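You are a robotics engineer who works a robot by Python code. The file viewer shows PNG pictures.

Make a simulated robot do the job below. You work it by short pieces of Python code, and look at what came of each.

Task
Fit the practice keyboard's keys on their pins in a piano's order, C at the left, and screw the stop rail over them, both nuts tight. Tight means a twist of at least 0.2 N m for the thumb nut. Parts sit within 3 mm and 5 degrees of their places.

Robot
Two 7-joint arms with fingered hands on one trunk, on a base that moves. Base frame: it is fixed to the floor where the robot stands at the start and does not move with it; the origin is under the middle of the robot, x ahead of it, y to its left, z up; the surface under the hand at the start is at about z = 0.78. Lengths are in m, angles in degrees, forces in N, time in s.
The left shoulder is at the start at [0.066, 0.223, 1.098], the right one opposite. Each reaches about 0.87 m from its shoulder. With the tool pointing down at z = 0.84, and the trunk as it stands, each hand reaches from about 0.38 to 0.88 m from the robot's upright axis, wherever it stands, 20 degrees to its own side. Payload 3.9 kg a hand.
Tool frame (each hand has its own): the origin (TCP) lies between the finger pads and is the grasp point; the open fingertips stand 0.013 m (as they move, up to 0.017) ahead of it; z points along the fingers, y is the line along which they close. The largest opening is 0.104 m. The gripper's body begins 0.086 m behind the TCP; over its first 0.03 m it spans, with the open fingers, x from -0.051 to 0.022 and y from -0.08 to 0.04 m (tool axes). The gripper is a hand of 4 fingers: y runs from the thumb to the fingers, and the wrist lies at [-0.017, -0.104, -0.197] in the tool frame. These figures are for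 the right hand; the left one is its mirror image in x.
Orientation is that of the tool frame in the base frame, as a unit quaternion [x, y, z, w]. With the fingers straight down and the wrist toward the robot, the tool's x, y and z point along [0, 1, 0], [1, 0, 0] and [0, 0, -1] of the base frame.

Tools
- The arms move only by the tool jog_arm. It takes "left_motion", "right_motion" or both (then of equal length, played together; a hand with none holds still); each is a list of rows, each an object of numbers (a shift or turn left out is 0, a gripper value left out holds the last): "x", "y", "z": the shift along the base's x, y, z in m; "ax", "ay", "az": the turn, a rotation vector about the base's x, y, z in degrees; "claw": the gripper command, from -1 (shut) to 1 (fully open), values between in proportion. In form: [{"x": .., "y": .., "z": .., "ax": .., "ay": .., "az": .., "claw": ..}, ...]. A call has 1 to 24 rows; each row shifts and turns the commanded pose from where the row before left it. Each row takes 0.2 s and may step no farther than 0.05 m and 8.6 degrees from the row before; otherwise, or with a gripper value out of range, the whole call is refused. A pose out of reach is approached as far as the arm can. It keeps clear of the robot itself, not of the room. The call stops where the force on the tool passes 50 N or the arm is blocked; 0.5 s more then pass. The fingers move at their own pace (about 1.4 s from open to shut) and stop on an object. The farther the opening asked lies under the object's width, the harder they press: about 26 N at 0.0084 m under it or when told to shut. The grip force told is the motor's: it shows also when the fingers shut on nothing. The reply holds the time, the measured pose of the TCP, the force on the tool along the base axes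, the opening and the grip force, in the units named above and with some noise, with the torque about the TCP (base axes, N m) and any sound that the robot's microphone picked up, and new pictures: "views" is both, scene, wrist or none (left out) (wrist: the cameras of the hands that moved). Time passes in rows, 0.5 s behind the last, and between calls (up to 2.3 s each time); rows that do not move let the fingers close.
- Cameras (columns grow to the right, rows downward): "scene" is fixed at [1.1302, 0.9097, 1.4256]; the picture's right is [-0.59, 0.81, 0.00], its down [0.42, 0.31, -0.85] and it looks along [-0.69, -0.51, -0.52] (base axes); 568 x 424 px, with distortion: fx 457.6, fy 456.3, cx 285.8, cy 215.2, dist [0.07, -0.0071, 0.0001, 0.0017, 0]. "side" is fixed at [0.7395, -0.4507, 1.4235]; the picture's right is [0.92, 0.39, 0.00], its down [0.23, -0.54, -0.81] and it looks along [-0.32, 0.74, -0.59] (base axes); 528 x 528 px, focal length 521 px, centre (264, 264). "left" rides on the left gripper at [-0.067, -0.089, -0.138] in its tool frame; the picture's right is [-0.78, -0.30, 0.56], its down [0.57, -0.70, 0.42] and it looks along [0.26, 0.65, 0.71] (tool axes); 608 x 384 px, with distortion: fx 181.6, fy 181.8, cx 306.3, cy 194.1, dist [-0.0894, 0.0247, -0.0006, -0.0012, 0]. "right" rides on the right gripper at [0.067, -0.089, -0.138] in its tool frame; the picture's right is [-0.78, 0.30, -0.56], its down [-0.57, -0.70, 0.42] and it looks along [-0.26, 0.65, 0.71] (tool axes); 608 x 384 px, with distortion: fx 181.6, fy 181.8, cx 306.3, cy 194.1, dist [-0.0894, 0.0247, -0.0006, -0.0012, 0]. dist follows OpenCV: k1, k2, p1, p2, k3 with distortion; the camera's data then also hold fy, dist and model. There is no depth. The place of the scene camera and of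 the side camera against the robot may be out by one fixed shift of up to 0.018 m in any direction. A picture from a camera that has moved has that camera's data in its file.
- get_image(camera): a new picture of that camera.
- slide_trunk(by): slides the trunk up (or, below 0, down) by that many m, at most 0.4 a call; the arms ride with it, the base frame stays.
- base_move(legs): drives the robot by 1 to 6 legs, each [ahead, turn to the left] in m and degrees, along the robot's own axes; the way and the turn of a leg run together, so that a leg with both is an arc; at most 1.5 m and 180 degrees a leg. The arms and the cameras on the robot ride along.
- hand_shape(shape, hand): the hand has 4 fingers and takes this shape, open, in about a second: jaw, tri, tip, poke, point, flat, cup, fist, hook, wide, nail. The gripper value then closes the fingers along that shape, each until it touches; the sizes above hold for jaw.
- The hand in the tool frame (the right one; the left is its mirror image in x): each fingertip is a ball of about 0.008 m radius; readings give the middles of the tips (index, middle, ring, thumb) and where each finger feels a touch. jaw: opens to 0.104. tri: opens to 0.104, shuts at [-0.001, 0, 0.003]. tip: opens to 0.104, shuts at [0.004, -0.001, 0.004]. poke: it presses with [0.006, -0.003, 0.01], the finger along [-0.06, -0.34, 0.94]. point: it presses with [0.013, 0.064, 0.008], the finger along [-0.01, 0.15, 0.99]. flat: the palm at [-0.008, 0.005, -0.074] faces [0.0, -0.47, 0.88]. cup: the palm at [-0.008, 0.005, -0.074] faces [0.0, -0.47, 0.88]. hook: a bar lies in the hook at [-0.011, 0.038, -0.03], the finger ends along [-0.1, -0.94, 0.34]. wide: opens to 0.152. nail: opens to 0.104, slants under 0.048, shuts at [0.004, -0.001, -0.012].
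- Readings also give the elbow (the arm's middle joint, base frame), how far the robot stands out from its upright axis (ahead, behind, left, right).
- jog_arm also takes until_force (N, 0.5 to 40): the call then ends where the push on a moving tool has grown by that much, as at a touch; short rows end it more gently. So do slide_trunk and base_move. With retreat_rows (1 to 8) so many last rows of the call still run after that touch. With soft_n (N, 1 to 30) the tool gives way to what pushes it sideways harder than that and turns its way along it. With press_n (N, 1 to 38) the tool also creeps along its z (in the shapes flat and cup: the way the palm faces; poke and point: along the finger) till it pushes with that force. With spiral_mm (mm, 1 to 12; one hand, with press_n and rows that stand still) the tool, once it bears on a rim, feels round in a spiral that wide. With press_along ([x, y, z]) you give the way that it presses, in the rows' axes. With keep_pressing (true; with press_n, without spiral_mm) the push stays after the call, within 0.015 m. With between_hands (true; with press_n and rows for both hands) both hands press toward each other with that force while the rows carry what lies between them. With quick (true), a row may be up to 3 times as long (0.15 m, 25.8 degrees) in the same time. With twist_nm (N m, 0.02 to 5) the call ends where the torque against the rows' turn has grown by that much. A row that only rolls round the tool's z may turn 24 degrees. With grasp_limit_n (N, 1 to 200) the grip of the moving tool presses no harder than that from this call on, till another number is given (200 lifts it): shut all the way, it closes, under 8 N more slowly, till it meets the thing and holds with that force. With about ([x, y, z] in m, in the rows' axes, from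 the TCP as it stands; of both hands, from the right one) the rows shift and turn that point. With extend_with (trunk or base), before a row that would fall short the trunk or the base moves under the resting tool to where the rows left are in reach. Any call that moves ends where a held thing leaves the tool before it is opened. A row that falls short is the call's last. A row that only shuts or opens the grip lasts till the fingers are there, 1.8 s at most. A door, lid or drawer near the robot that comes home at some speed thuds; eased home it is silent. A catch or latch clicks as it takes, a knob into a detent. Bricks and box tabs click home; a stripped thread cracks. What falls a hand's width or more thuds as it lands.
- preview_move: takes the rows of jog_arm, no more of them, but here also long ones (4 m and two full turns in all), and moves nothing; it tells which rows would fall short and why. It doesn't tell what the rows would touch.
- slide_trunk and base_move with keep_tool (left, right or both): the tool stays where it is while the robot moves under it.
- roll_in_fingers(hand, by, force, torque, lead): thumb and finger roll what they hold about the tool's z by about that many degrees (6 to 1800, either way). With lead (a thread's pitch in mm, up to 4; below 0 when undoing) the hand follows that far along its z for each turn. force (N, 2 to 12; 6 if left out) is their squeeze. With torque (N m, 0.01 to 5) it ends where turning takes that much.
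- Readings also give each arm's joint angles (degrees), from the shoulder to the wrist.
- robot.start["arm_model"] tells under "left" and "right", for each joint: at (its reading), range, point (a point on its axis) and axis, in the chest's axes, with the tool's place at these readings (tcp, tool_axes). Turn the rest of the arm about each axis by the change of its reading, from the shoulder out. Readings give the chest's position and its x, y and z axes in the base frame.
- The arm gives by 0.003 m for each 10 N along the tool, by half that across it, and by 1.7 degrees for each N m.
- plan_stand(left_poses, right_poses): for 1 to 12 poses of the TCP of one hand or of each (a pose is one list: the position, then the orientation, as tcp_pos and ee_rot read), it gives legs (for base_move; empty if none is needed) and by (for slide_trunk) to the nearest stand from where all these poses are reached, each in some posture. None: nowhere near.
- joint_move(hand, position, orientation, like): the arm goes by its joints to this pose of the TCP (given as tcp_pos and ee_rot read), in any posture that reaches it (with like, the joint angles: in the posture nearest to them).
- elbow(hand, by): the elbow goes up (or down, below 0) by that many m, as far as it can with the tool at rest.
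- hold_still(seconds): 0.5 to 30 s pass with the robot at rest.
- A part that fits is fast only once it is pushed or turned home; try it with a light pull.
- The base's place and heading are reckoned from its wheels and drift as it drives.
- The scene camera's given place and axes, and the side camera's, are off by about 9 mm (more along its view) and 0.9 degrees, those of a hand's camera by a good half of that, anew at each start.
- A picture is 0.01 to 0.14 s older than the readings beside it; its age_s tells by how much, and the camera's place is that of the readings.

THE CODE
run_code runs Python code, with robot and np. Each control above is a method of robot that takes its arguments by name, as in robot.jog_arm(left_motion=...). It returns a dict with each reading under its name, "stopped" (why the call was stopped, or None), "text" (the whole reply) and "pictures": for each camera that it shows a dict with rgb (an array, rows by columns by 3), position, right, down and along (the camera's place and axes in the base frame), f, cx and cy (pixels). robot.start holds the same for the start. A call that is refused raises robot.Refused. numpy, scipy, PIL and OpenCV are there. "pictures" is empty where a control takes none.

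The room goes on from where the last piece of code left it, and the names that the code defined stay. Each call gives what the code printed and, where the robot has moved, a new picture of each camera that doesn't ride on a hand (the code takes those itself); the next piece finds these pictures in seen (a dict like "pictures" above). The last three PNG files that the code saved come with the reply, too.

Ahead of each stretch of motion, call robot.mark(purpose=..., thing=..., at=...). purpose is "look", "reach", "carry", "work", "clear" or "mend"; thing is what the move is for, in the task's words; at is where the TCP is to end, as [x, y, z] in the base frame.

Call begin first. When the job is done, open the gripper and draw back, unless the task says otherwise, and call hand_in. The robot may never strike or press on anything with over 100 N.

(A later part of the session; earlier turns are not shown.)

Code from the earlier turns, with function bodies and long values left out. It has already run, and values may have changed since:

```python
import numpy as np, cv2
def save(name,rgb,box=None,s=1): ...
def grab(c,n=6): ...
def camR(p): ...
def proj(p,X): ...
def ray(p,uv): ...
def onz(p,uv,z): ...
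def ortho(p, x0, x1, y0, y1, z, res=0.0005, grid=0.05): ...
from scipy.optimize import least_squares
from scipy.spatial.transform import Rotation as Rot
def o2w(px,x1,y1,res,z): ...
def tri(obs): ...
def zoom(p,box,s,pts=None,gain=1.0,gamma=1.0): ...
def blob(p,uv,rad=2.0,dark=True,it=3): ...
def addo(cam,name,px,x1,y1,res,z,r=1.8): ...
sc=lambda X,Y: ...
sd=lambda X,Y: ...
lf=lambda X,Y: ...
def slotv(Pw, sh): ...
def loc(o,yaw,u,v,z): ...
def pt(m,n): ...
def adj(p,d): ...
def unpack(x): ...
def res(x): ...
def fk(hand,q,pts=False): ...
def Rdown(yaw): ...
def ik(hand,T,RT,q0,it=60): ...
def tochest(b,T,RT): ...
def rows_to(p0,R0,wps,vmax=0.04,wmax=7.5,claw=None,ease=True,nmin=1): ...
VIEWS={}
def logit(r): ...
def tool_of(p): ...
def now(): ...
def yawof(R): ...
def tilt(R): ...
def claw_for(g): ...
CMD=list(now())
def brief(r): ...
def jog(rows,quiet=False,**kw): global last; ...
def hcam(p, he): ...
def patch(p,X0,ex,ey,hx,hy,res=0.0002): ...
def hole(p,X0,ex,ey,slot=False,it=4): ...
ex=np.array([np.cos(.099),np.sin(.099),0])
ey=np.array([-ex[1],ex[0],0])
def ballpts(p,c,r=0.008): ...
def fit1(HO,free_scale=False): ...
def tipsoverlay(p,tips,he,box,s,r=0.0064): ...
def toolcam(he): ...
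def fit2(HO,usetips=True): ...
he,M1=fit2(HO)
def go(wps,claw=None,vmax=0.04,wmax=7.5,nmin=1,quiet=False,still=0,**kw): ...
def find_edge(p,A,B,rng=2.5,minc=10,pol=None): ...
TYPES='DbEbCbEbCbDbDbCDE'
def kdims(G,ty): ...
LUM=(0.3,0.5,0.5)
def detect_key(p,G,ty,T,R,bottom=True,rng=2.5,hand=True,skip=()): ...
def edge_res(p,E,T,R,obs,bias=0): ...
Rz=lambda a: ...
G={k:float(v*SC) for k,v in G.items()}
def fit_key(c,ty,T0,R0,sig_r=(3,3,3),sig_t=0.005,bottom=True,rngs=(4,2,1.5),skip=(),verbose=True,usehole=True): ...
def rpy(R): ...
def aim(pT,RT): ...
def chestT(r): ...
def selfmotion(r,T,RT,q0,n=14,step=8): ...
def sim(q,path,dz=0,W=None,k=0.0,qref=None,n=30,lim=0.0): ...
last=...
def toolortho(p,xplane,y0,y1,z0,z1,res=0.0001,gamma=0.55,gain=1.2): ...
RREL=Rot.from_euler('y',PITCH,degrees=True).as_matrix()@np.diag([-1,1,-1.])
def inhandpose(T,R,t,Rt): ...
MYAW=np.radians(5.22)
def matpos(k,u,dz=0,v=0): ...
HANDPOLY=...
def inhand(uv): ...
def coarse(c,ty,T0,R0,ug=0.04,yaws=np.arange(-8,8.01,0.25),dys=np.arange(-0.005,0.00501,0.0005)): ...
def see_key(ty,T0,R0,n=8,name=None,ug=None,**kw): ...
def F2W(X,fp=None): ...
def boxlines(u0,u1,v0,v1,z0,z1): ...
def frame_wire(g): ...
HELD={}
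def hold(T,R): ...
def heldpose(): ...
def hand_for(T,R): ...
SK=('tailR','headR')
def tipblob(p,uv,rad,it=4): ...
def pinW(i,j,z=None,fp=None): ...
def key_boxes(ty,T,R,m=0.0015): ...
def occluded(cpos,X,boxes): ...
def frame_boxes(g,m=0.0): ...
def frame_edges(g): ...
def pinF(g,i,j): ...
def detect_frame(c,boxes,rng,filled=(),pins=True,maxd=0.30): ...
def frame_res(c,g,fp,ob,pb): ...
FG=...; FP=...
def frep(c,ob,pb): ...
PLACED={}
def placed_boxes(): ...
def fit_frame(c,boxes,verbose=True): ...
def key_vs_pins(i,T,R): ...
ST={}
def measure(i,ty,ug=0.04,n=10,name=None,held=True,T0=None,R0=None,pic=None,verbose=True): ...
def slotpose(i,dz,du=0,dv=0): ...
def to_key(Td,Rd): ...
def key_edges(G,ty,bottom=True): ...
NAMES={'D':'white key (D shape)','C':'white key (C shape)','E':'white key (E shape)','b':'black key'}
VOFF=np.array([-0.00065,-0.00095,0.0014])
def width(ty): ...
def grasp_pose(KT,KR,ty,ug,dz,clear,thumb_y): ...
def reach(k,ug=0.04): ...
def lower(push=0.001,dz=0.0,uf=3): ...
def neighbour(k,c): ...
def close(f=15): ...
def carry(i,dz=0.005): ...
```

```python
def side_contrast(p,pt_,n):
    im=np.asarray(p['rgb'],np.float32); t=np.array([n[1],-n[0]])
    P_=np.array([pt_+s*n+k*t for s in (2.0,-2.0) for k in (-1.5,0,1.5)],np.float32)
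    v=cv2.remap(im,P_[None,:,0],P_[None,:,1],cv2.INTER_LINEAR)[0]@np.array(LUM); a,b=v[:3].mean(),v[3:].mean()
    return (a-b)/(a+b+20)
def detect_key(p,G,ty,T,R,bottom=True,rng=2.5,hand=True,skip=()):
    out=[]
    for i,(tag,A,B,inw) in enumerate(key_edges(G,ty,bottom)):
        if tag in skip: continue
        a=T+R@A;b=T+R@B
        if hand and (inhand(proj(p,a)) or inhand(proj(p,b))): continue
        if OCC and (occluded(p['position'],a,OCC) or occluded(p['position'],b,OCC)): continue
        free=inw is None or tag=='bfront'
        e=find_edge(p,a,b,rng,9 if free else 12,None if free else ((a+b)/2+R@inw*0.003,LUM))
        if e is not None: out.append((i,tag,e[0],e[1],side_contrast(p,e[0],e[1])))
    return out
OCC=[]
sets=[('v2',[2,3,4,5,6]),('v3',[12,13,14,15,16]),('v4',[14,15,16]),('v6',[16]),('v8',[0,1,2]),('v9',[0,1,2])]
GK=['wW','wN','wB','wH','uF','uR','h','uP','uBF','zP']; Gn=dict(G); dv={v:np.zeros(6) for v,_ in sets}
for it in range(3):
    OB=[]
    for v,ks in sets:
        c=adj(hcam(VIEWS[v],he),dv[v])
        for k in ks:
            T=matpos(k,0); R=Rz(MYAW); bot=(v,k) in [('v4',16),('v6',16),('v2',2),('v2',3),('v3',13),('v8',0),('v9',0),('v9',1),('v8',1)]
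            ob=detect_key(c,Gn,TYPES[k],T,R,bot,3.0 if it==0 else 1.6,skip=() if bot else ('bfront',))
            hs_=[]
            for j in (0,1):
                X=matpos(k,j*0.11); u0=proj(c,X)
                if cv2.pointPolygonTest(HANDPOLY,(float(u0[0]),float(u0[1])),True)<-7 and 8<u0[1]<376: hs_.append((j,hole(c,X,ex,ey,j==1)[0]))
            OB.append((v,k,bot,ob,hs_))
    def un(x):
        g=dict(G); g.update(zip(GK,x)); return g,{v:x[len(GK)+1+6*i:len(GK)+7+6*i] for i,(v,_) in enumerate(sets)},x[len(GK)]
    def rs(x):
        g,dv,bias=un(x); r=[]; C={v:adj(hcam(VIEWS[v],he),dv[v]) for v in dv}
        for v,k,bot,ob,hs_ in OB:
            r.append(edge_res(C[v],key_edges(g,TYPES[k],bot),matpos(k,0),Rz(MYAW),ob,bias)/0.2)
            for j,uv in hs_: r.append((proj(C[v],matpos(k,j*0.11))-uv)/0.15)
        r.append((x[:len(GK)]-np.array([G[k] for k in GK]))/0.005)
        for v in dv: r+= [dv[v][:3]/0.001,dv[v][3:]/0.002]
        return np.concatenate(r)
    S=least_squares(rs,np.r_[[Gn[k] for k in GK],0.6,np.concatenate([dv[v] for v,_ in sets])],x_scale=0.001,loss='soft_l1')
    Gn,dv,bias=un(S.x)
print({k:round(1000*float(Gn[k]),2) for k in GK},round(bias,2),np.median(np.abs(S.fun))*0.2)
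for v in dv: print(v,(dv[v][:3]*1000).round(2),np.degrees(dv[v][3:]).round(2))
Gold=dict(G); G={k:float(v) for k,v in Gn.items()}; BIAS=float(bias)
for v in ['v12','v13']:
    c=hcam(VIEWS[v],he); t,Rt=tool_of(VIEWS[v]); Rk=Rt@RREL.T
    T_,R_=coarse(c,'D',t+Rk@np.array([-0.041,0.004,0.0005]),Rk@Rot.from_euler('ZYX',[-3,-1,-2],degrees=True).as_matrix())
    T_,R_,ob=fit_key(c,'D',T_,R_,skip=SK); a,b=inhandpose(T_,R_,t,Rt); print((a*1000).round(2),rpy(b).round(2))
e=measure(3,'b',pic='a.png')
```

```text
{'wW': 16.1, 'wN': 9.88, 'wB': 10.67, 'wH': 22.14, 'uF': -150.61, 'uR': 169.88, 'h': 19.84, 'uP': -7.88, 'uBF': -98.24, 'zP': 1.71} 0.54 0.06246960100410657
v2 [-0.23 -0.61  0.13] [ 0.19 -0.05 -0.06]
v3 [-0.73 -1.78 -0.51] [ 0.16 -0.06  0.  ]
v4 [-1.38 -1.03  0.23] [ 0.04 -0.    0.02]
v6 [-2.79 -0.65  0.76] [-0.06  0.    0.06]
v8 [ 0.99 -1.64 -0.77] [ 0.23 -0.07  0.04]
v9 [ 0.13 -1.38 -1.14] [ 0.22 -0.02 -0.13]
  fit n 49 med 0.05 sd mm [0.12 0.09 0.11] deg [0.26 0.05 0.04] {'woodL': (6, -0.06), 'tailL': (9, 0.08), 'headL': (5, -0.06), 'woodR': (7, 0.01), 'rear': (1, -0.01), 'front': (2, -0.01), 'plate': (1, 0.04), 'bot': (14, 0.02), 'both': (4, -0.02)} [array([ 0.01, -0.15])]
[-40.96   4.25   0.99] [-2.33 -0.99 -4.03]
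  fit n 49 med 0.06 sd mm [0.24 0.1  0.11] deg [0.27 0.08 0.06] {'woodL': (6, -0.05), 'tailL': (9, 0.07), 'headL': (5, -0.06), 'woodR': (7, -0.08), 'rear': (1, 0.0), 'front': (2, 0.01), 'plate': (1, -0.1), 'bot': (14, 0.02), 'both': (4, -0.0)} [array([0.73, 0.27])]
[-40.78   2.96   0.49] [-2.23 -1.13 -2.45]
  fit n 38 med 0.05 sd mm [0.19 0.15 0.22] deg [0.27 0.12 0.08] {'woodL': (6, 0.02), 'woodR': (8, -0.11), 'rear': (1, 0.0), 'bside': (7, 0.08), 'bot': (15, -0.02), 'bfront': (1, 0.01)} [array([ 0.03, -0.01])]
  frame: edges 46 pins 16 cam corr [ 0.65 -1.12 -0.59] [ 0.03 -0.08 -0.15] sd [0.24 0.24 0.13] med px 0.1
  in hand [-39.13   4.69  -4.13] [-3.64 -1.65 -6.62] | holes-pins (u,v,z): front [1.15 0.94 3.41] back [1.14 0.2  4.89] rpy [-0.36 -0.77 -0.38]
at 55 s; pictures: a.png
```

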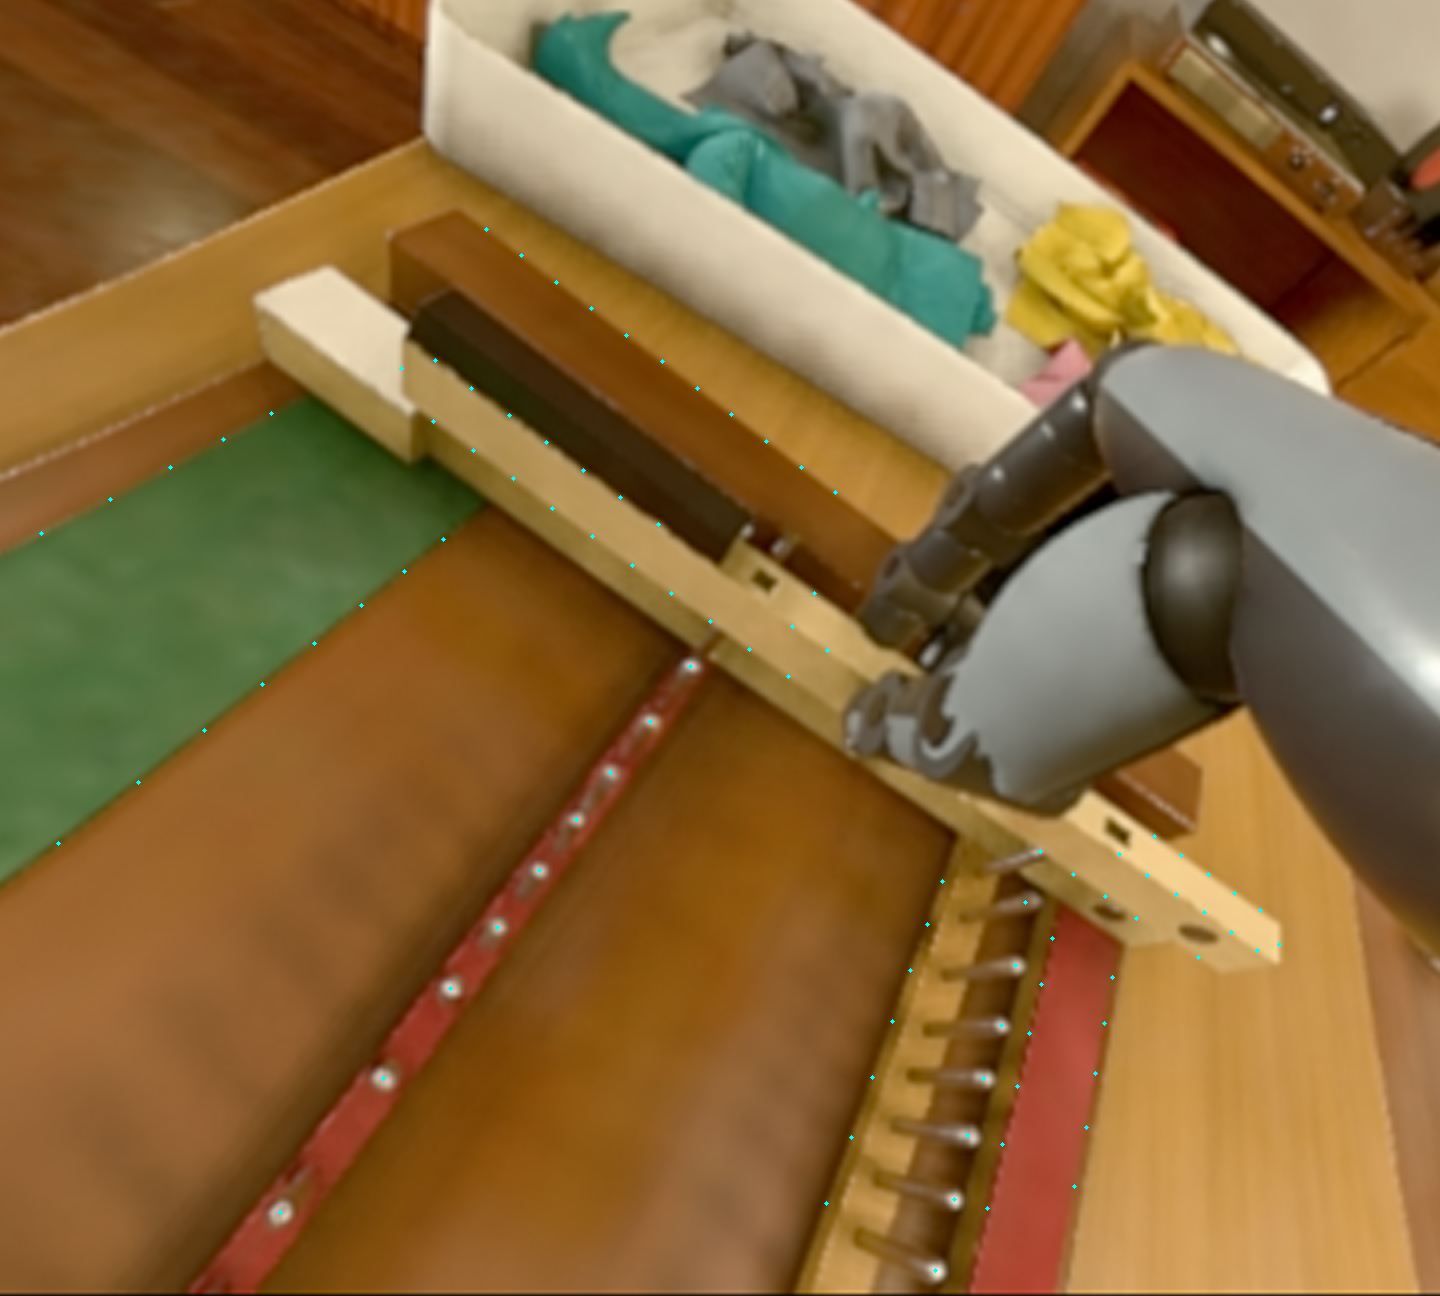

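```python
def matpos(k,u,dz=0,v=0): return loc((0.4696,0.4303),MYAW,u,-k*0.03200+v,0.8146+dz)
def ok(e,tv=0.5,tu=0.85): return np.abs(e[:,1]).max()<=tv and np.abs(e[:,0]).max()<=tu
def align(maxit=3):
    i=ST['i']; ty=TYPES[ST['k']]; e=ST['e']
    for it in range(maxit):
        if ok(e,0.4,0.7) and abs(ST['ang'][0])<1.2 and abs(ST['ang'][1])<0.8 or (it>0 and ok(e)): return True
        dz=min(max(0.0009,e[:,2].mean()/1000*0.35),0.0025)
        r=go([to_key(*slotpose(i,dz))],vmax=0.002,still=1,until_force=2.5,quiet=True)
        if r['stopped']: brief(r); e=measure(i,ty,ST['ug'],pic='a.png'); return False
        e=measure(i,ty,ST['ug'],pic='a.png',verbose=False)
    return ok(e)
print(align())
```

```text
in hand [-38.75   4.42  -3.75] [-2.39 -1.89 -6.64] | holes-pins (u,v,z): front [0.48 0.13 1.87] back [ 0.47 -0.66  3.17] rpy [ 1.21 -0.68 -0.41]
  in hand [-39.09   3.92  -3.89] [-2.37 -2.18 -5.75] | holes-pins (u,v,z): front [-0.45 -0.9   0.49] back [-0.48  1.6   1.  ] rpy [ 0.03 -0.27  1.3 ]
  in hand [-38.89   3.81  -3.71] [-2.37 -2.05 -5.67] | holes-pins (u,v,z): front [-0.09 -0.55  1.8 ] back [-0.09 -0.47  1.08] rpy [0.02 0.38 0.04]
False
at 57 s; pictures: scene, side, a.png
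```

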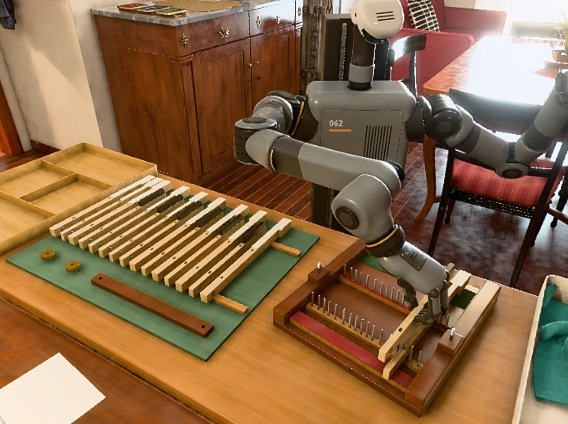

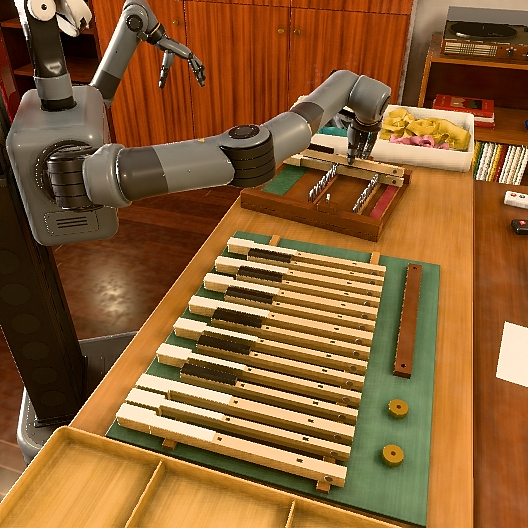

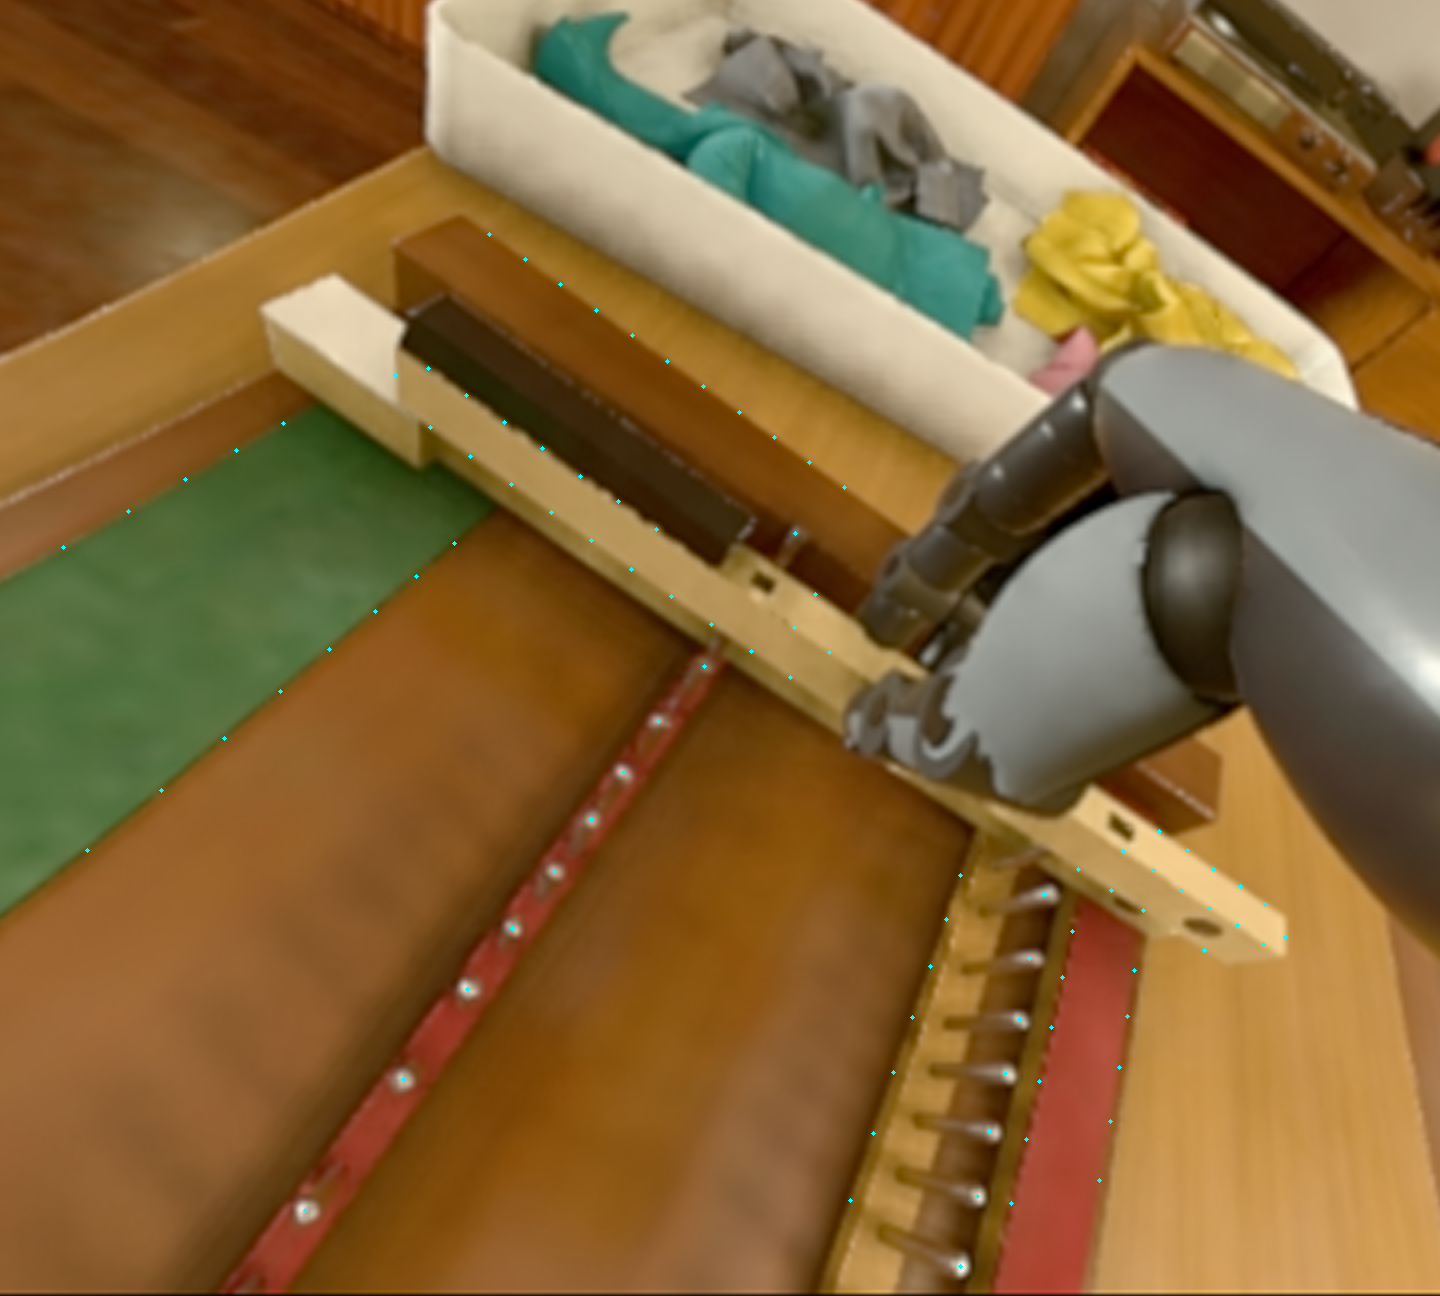

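```python
def insert(depth=0.0185,uf=3.0):
    i=ST['i']; ty=TYPES[ST['k']]; e=ST['e']; z0=e[:,2].mean()/1000
    robot.mark(purpose='carry',thing=NAMES[ty]+' onto its pins',at=[float(v) for v in now()[0]-[0,0,z0+depth]])
    d=Rz(FP[2])@np.r_[-e[:,:2].mean(0)/1000*0.8,0]
    zs=[]; z=z0
    while z>-depth+1e-5:
        s=0.0013 if z>-0.0025 else 0.0022 if z>-0.005 else 0.004
        if z>0.003: s=z-0.002
        s=min(s,z+depth); zs.append(s); z-=s
    rows=[dict(z=-float(s)) for s in zs]; rows[0].update(x=float(d[0]),y=float(d[1]))
    r=jog(rows+[dict(x=0.0)],until_force=uf)
    e=measure(i,ty,ST['ug'],pic='a.png')
    return (not r['stopped']) and e[:,2].max()<-depth*1000+3.5 and abs(ST['ang'][1])<1.5
def release(extra=0.007):
    i=ST['i']; ty=TYPES[ST['k']]
    robot.mark(purpose='clear',thing=NAMES[ty]+' (let go)',at=[float(v) for v in now()[0]])
    r=jog([dict(claw=claw_for(width(ty)+extra))],quiet=True)
    return seated(i,ty)
def seated(i,ty):
    global OCC
    T0,R0=slotpose(i,-0.0323); OCC=[(T,R,lo+0.0012,hi-0.0012) for T,R,lo,hi in placed_boxes()]
    try: e=measure(i,ty,held=False,T0=T0,R0=R0,pic='b.png')
    finally: OCC=[]
    good=abs(e[:,2].mean()+32.3)<1.2 and abs(ST['ang'][1])<0.7
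    if good: PLACED[i]=(ty,ST['T'],ST['R'])
    print('  seated' if good else '  NOT seen seated'); return good
if insert(): release()
```

```text
t 59.1 tcp [0.4789 0.7475 0.8416] yaw 91.53 tilt [2.27 8.22] | cmd-meas [ 0.2 -0.1  0.2] F [-0.2, 0.1, -1.1] T [0.0, 0.0, 0.04] gap 0.002 grip 14.6 stop None
   right_fingertips: [[0.0079, 0.011, 0.0053], [-0.0108, 0.0088, 0.004], [-0.0294, 0.0067, -0.0008], [0.0, -0.0131, 0.0033]]
   right_touch: [[0.0082, 0.0059, 0.0049], [-0.0108, 0.0025, 0.0037], [-0.0292, 0.0008, -0.0013], [-0.0007, -0.0065, 0.0033]]
   right_joint angles: [90.1, 34.3, -72.1, 62.0, 109.1, -56.0, -11.5]
   right joints allow a turn about the tool's z of: [110.0, -20.0]
  fit n 38 med 0.06 sd mm [0.27 0.13 0.23] deg [0.25 0.14 0.08] {'woodL': (6, 0.87), 'woodR': (8, -0.09), 'rear': (1, 0.01), 'bside': (7, 0.01), 'bot': (15, -0.0), 'bfront': (1, 0.01)} [array([-0.07,  0.13])]
  frame: edges 43 pins 16 cam corr [-0.43  0.73 -0.22] [ 0.03  0.05 -0.06] sd [0.19 0.22 0.12] med px 0.12
  in hand [-38.75   3.73  -3.3 ] [-2.29 -1.59 -5.49] | holes-pins (u,v,z): front [  0.25   0.03 -17.9 ] back [  0.24   0.44 -19.51] rpy [0.01 0.84 0.22]
  fit n 40 med 0.08 sd mm [0.24 0.16 0.26] deg [0.26 0.15 0.09] {'woodL': (7, -0.69), 'woodR': (8, -0.02), 'rear': (1, -0.03), 'bside': (7, 0.07), 'bot': (16, 0.0), 'bfront': (1, 0.0)} [array([0.  , 0.66])]
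  frame: edges 42 pins 16 cam corr [-0.44  0.7  -0.33] [ 0.06  0.02 -0.06] sd [0.2  0.23 0.12] med px 0.11
  in hand [-39.94   3.51 -18.19] [-2.46 -2.81 -5.76] | holes-pins (u,v,z): front [ -1.24   0.33 -32.56] back [ -1.24   0.17 -31.79] rpy [-0.12 -0.4  -0.08]
  seated
at 60 s; pictures: scene, side, a.png, b.png
```

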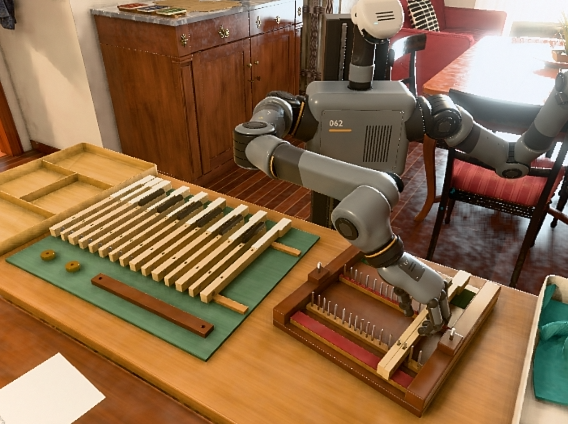

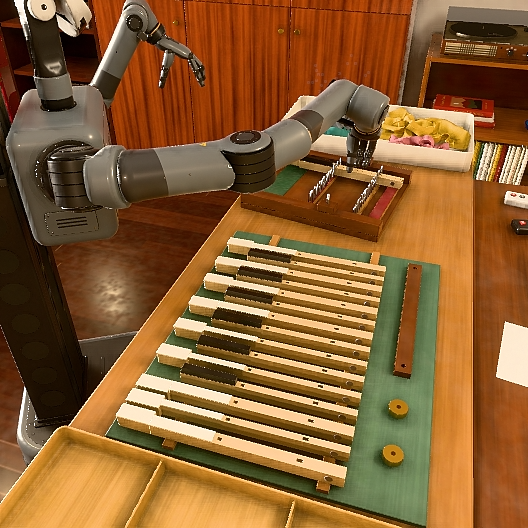

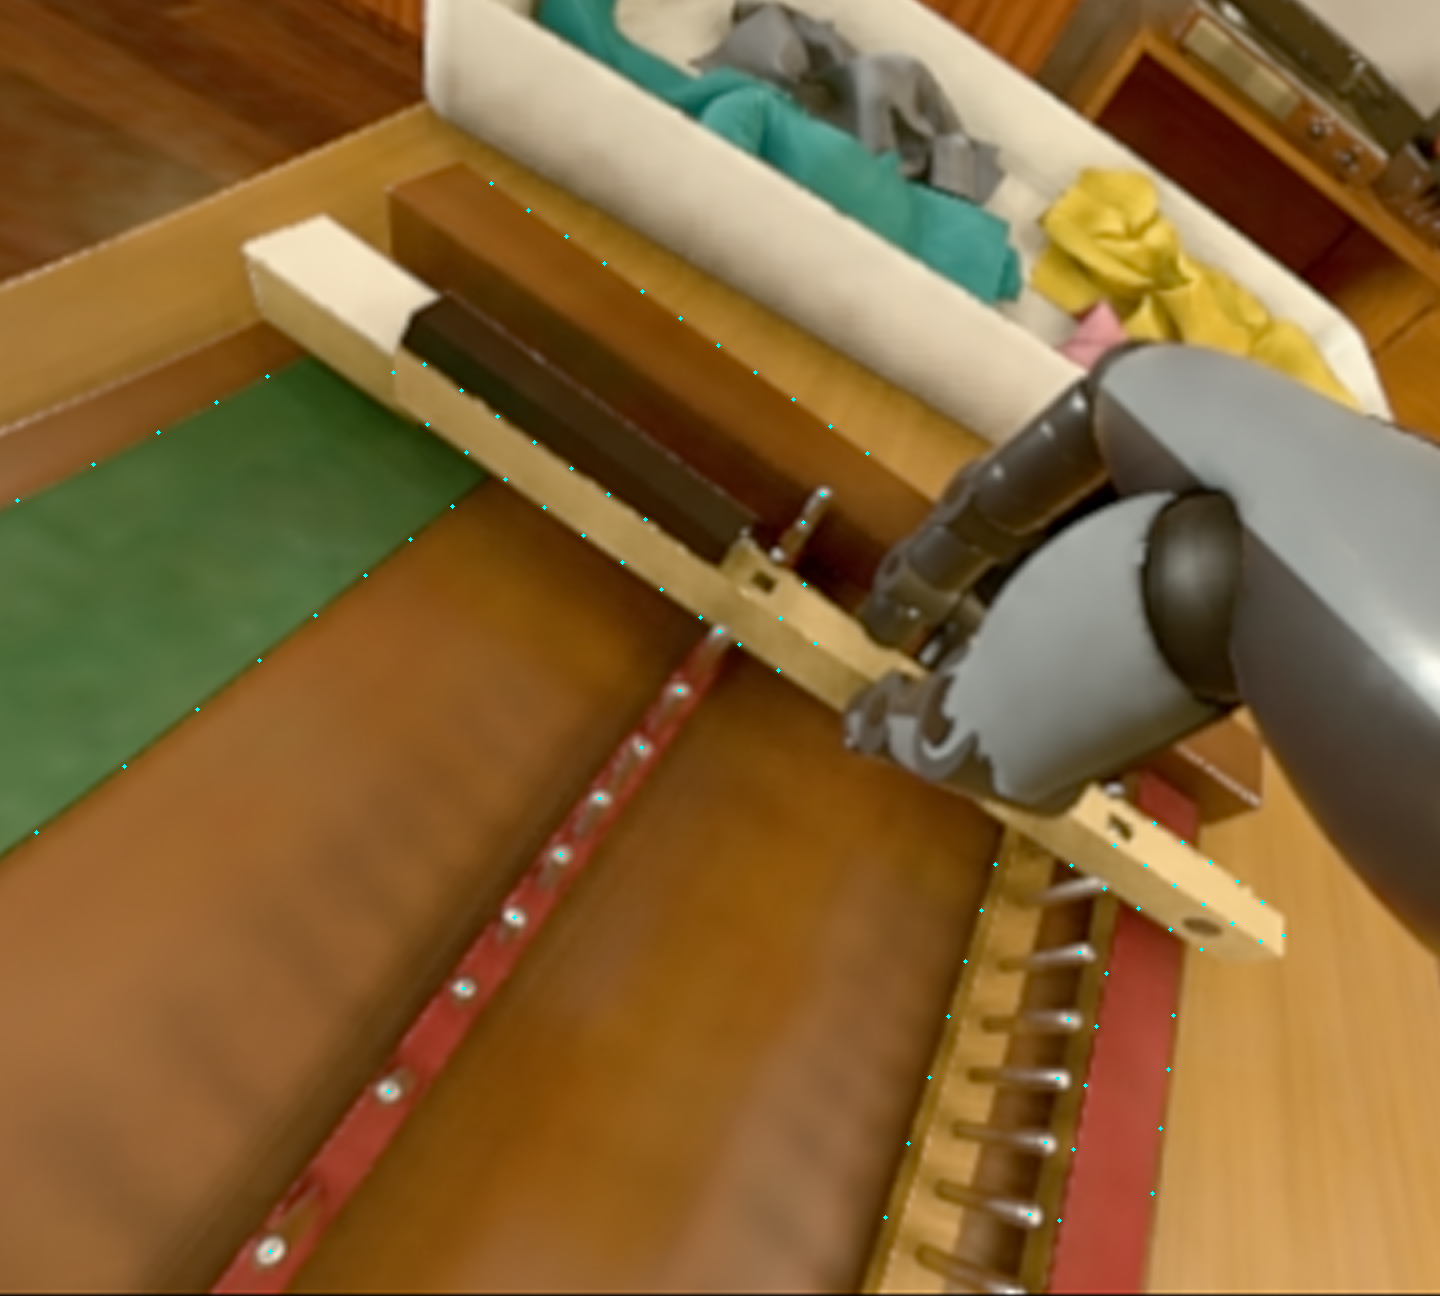

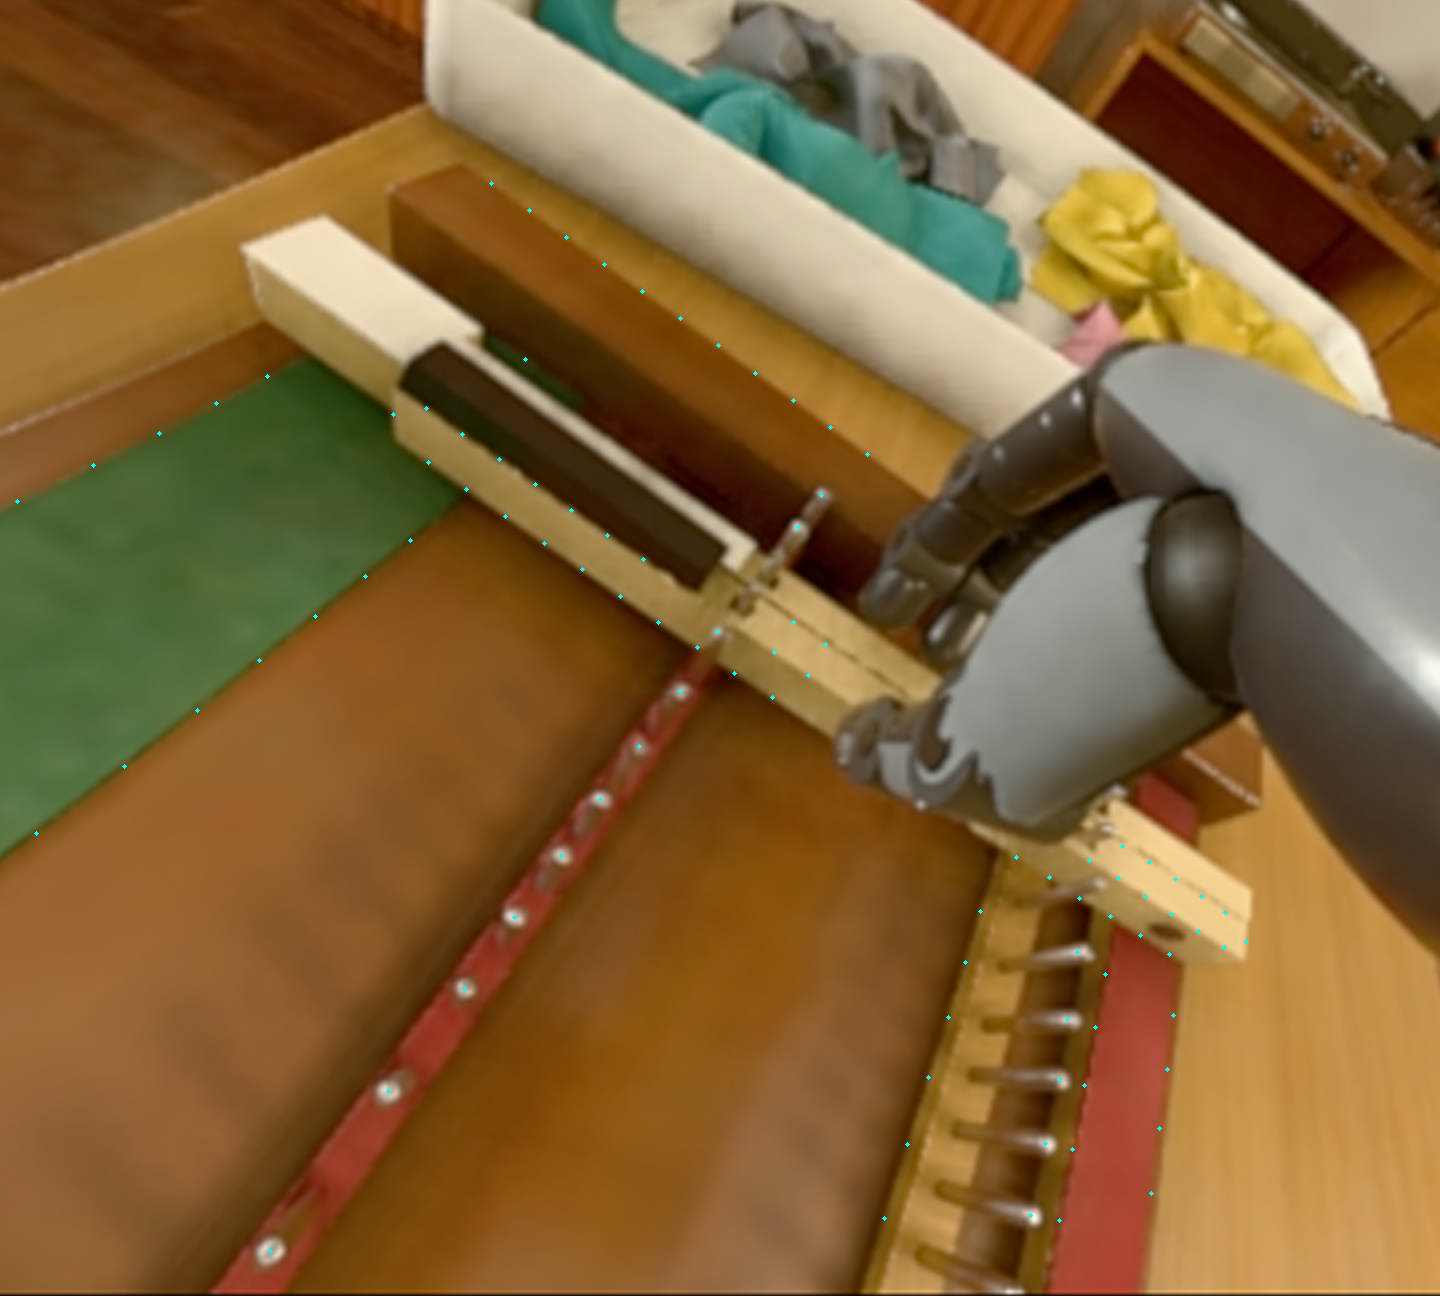

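```python
for v,k,s in [('v9',0,1),('v9',2,1),('v3',15,1),('v3',15,-1),('v3',14,-1),('v2',4,-1)]:
    c=hcam(VIEWS[v],he); T,R,ob=fit_key(c,TYPES[k],matpos(k,0),Rz(MYAW),sig_r=(0.2,0.2,2),bottom=False,verbose=False); w,off=kdims(G,TYPES[k])
    A=T+R@np.array([-0.1,s*(w/2+0.0012),G['zP']]); B=T+R@np.array([-0.1,off+s*(G['wH']/2-0.0012),G['zP']])
    e=find_edge(c,A,B,4,10,((A+B)/2-R[:,0]*0.003,LUM))
    if e: print(v,k,(R.T@(onz(c,e[0],A[2])-T))[0].round(4),end='; ')
def pick(k,ug=0.04,push=0.001):
    reach(k,ug)
    r,d=lower(push)
    if r['stopped'] or d<0.0022: print('  not deep enough / touched'); return False
    close()
    t,Rt=now(); dep=[-(ST['KR'].T@(t+Rt@np.array(q)-ST['KT'])-VOFF)[2] for q in last['right_fingertips']]
    save('a.png',zoom(ST['c'],(40,60,440,340),3.6,[o[2] for o in ST['ob']]))
    return min(dep[0],dep[1],dep[3])>0.0015 and last['right_gripper_force']>10
print(pick(2))
```

```text
v9 0 -0.0997; v9 2 -0.1004; v3 15 -0.0997; v3 15 -0.0996; v3 14 -0.0995; v2 4 -0.0996; t 63.5 tcp [0.5151 0.372  0.8259] yaw 98.08 tilt [-0.9  6.2] | cmd-meas [-0.6 -1.4  0.6] F [0.3, 0.5, -0.4] T [0.03, -0.04, 0.0] gap 0.0172 grip 0.1 stop None
   right_fingertips: [[0.0085, 0.0167, 0.0045], [-0.0105, 0.0166, 0.0033], [-0.031, 0.0174, 0.0009], [-0.0005, -0.0168, 0.0041]]
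   right_joint angles: [70.7, 98.8, -66.7, 110.4, 131.9, -60.2, -40.0]
   right joints allow a turn about the tool's z of: [190.0, -150.0]
  fit n 50 med 0.03 sd mm [0.12 0.08 0.12] deg [0.21 0.06 0.04] {'woodL': (6, 0.02), 'tailL': (9, 0.03), 'headL': (5, 0.0), 'woodR': (8, -0.0), 'rear': (1, 0.02), 'front': (2, 0.0), 'plate': (1, -0.01), 'bot': (14, -0.03), 'both': (4, 0.07)} [array([ 0.03, -0.12])]
  key [0.4759 0.3668 0.8142] rpy [-0.24  0.01  5.25] in hand [-39.47   0.36 -11.83] [-0.21 -0.25 -2.84]
  to go (mm) [  0.09  -2.5  -10.25] key vs mat model [ 0.5  0.2 -0.4]
t 64.5 tcp [0.5143 0.3692 0.8177] yaw 98.05 tilt [-1.03  6.12] | cmd-meas [ 0.3 -0.1 -1.5] F [0.5, 0.5, 0.6] T [0.03, 0.01, -0.02] gap 0.0171 grip 0.1 stop None
   right_fingertips: [[0.0085, 0.0167, 0.0045], [-0.0105, 0.0166, 0.0033], [-0.031, 0.0174, 0.0009], [-0.0005, -0.0168, 0.0041]]
   right_touch: [-, -, -, [0.0003, -0.0233, 0.002]]
   right_joint angles: [69.7, 98.9, -67.0, 110.7, 131.7, -59.2, -40.7]
   right joints allow a turn about the tool's z of: [190.0, -150.0]
  fit n 49 med 0.03 sd mm [0.11 0.08 0.12] deg [0.24 0.06 0.04] {'woodL': (5, 0.06), 'tailL': (9, 0.02), 'headL': (5, -0.02), 'woodR': (8, -0.02), 'rear': (1, 0.04), 'front': (2, -0.0), 'plate': (1, 0.01), 'bot': (14, -0.04), 'both': (4, 0.1)} [array([-0.02, -0.06])]
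  key [0.4755 0.3664 0.8152] rpy [-0.44 -0.03  5.28] in hand [-38.76   2.66  -2.68] [-0.27 -0.22 -2.77]
  thumb centre: depth 3.1, off the face 8.6 mm
t 65.6 tcp [0.5133 0.3702 0.8169] yaw 98.13 tilt [-0.76  5.71] | cmd-meas [ 1.3 -1.1 -0.6] F [-0.4, 0.4, -0.2] T [0.01, 0.02, -0.02] gap 0.011 grip 15.1 stop None
   right_mean force: [-0.18, 0.23, 0.51]
   right_fingertips: [[0.0084, 0.0137, 0.0042], [-0.0111, 0.0129, 0.0044], [-0.0298, 0.011, 0.0009], [-0.0001, -0.0137, 0.0027]]
   right_touch: [[0.0086, 0.0096, 0.0042], [-0.0107, 0.0081, 0.0035], [-0.0303, 0.0053, 0.0004], [0.0004, -0.0079, 0.0027]]
   right_joint angles: [69.6, 99.2, -67.0, 111.1, 131.6, -58.7, -41.0]
   right joints allow a turn about the tool's z of: [190.0, -150.0]
  fit n 50 med 0.03 sd mm [0.12 0.09 0.12] deg [0.24 0.06 0.04] {'woodL': (6, 0.05), 'tailL': (9, 0.02), 'headL': (5, -0.03), 'woodR': (8, -0.02), 'rear': (1, 0.04), 'front': (2, 0.0), 'plate': (1, 0.03), 'bot': (14, -0.02), 'both': (4, 0.08)} [array([-0.06, -0.11])]
  key [0.4742 0.3702 0.8148] rpy [-1.56 -0.03  2.91] in hand [-38.71   5.48  -1.94] [-1.64  0.2  -5.22]
  tips in key frame [[29.7, 11.9, -2.3], [49.1, 12.9, -4.5], [68.1, 12.7, -2.9], [40.8, -14.6, -2.5]]
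True
at 66 s; pictures: scene, side, a.png
```

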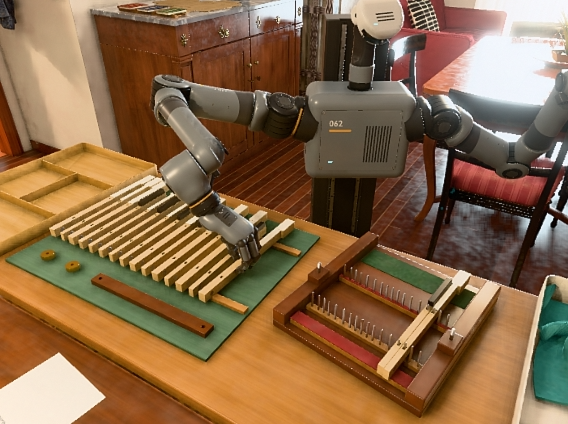

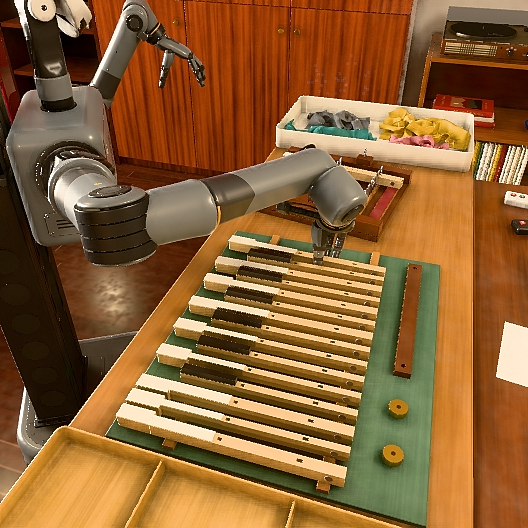

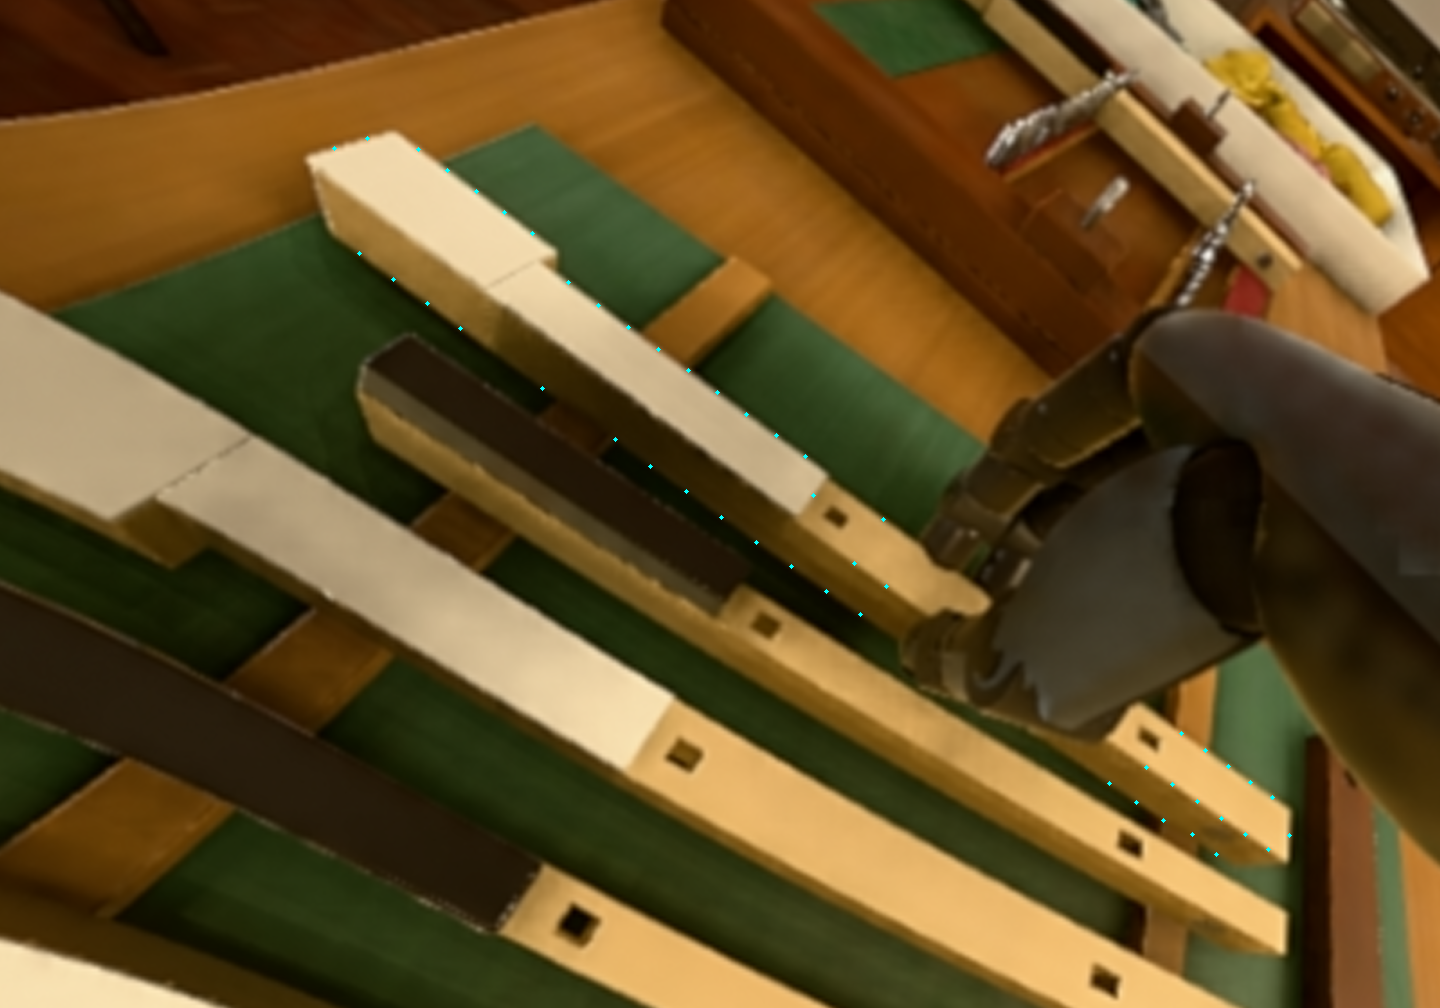

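```python
DU=0.0
def slotpose(i,dz,du=0,dv=0): return F2W([du+DU,slotv(FG['Pw'],FG['sh'])[i]+dv,FG['zp']+0.020+dz]),Rz(FP[2])
def key_vs_pins(i,T,R):
    Rf=Rz(FP[2]); out=[]
    for j in (0,1):
        X=T+R@np.array([j*0.110,0,-0.020]); out.append(Rf.T@(X-F2W([j*0.110+DU,slotv(FG['Pw'],FG['sh'])[i],FG['zp']]))*1000)
    return np.array(out),rpy(Rf.T@R)
def sag(deg):
    g=np.array([ST['ug'],0,-0.003]); Rn=HELD['R']@Rot.from_euler('y',deg,degrees=True).as_matrix()
    HELD['a']=HELD['a']+HELD['R']@g-Rn@g; HELD['R']=Rn
def ok(e,tv=0.6,tu=0.8): return np.abs(e[:,1]).max()<=tv and np.abs(e[:,0]).max()<=tu
def good(e):
    # what is left after the shift that insert() adds on the way down
    m=e[:,:2].mean(0); return abs(e[0,1]-e[1,1])<=0.8 and abs(m[1])<=0.6 and abs(m[0])<=0.9 and abs(ST['ang'][0])<1.5 and abs(ST['ang'][1])<0.9
def align(maxit=3):
    i=ST['i']; ty=TYPES[ST['k']]; e=ST['e']
    for it in range(maxit):
        if good(e) and e[:,2].mean()<3.5: return True
        dz=0.002 if it==0 else 0.0014
        r=go([to_key(*slotpose(i,dz))],vmax=0.003,still=1,until_force=2.5,quiet=True)
        if r['stopped']: brief(r); e=measure(i,ty,ST['ug'],pic='a.png'); return False
        e=measure(i,ty,ST['ug'],pic='a.png',verbose=False)
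    return good(e)
def place(i,depth=0.0185,sg=-1.0,dz=0.0065):
    global DU
    ty=TYPES[ST['k']]; nb=[PLACED[j][0] for j in (i-1,i+1) if j in PLACED]
    DU=(0.0004 if nb else 0.0) if ty=='b' else (-0.0005 if 'b' in nb else 0.0)
    sag(sg); carry(i,dz)
    if not align(): print('  not lined up'); return False
    if not insert(depth): print('  did not run on'); return False
    return release()
print(place(4))
```

```text
t 69.1 tcp [0.4767 0.7323 0.8669] yaw 90.61 tilt [1.53 7.03] | cmd-meas [ 0.1 -1.8 -0.2] F [-0.3, -0.6, -0.5] T [0.04, 0.03, 0.0] gap 0.0112 grip 15.3 stop None
   right_fingertips: [[0.0084, 0.0137, 0.0042], [-0.0111, 0.0129, 0.0044], [-0.0298, 0.011, 0.0009], [-0.0001, -0.0137, 0.0027]]
   right_touch: [[0.0085, 0.0089, 0.0032], [-0.0105, 0.0066, 0.0036], [-0.0305, 0.0052, 0.0012], [0.0001, -0.0067, 0.0028]]
   right_joint angles: [92.0, 39.0, -73.0, 68.4, 108.3, -56.9, -7.1]
   right joints allow a turn about the tool's z of: [120.0, -30.0]
  fit n 52 med 0.03 sd mm [0.13 0.09 0.11] deg [0.23 0.06 0.04] {'woodL': (6, 0.01), 'tailL': (9, 0.01), 'headL': (5, -0.02), 'woodR': (8, -0.01), 'rear': (1, 0.01), 'front': (2, -0.0), 'plate': (1, -0.03), 'bot': (16, -0.0), 'both': (4, -0.02)} [array([ 0.25, -0.05])]
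  frame: edges 49 pins 17 cam corr [-0.16 -0.46 -0.98] [ 0.03 -0.03 -0.02] sd [0.22 0.23 0.12] med px 0.08
  in hand [-38.49   5.86  -2.32] [-1.5  -0.71 -6.25] | holes-pins (u,v,z): front [0.5  1.07 6.85] back [ 0.47 -1.68  6.  ] rpy [ 0.02  0.44 -1.43]
  in hand [-38.52   5.86  -2.31] [-1.81 -0.75 -6.29] | holes-pins (u,v,z): front [-0.69 -0.64  2.67] back [-0.69 -0.51  2.69] rpy [ 0.03 -0.01  0.07]
t 73.4 tcp [0.4763 0.7316 0.8414] yaw 92.22 tilt [1.55 6.56] | cmd-meas [0. 0. 0.] F [0.4, 2.7, -1.2] T [0.02, 0.0, 0.0] gap 0.0112 grip 14.8 stop stopped in row 10 (right hand): the force on the tool changed by as much as was asked; the commanded pose now lies on the row's line, as far along as the tool got
   right_fingertips: [[0.0077, 0.0146, 0.0039], [-0.0111, 0.0129, 0.0044], [-0.0303, 0.0115, 0.0003], [-0.0001, -0.0128, 0.0029]]
   right_touch: [[0.0097, 0.0102, 0.0039], [-0.0115, 0.0073, 0.0041], [-0.0301, 0.0055, -0.0002], [0.0, -0.0084, 0.003]]
   right_joint angles: [89.4, 38.8, -72.9, 69.3, 107.2, -55.1, -9.2]
   right joints allow a turn about the tool's z of: [120.0, -30.0]
   stopped in row 10 (right hand): the force on the tool changed by as much as was asked; the commanded pose now lies on the row's line, as far along as the tool got
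  fit n 50 med 0.03 sd mm [0.13 0.09 0.12] deg [0.24 0.06 0.04] {'woodL': (6, 0.36), 'tailL': (9, 0.01), 'headL': (3, -0.02), 'woodR': (8, 0.0), 'rear': (1, 0.04), 'front': (2, 0.0), 'plate': (1, -0.05), 'bot': (16, -0.02), 'both': (4, 0.08)} [array([ 0.08, -0.03])]
  frame: edges 41 pins 14 cam corr [ 0.06 -0.47 -0.9 ] [ 0.04  0.08 -0.07] sd [0.23 0.23 0.13] med px 0.11
  in hand [-38.51   6.53  -2.87] [-1.53 -1.09 -6.46] | holes-pins (u,v,z): front [  0.24   0.09 -19.43] back [  0.24  -0.11 -18.84] rpy [ 0.25 -0.31 -0.11]
  did not run on
False
at 73 s; pictures: scene, side, a.png
```

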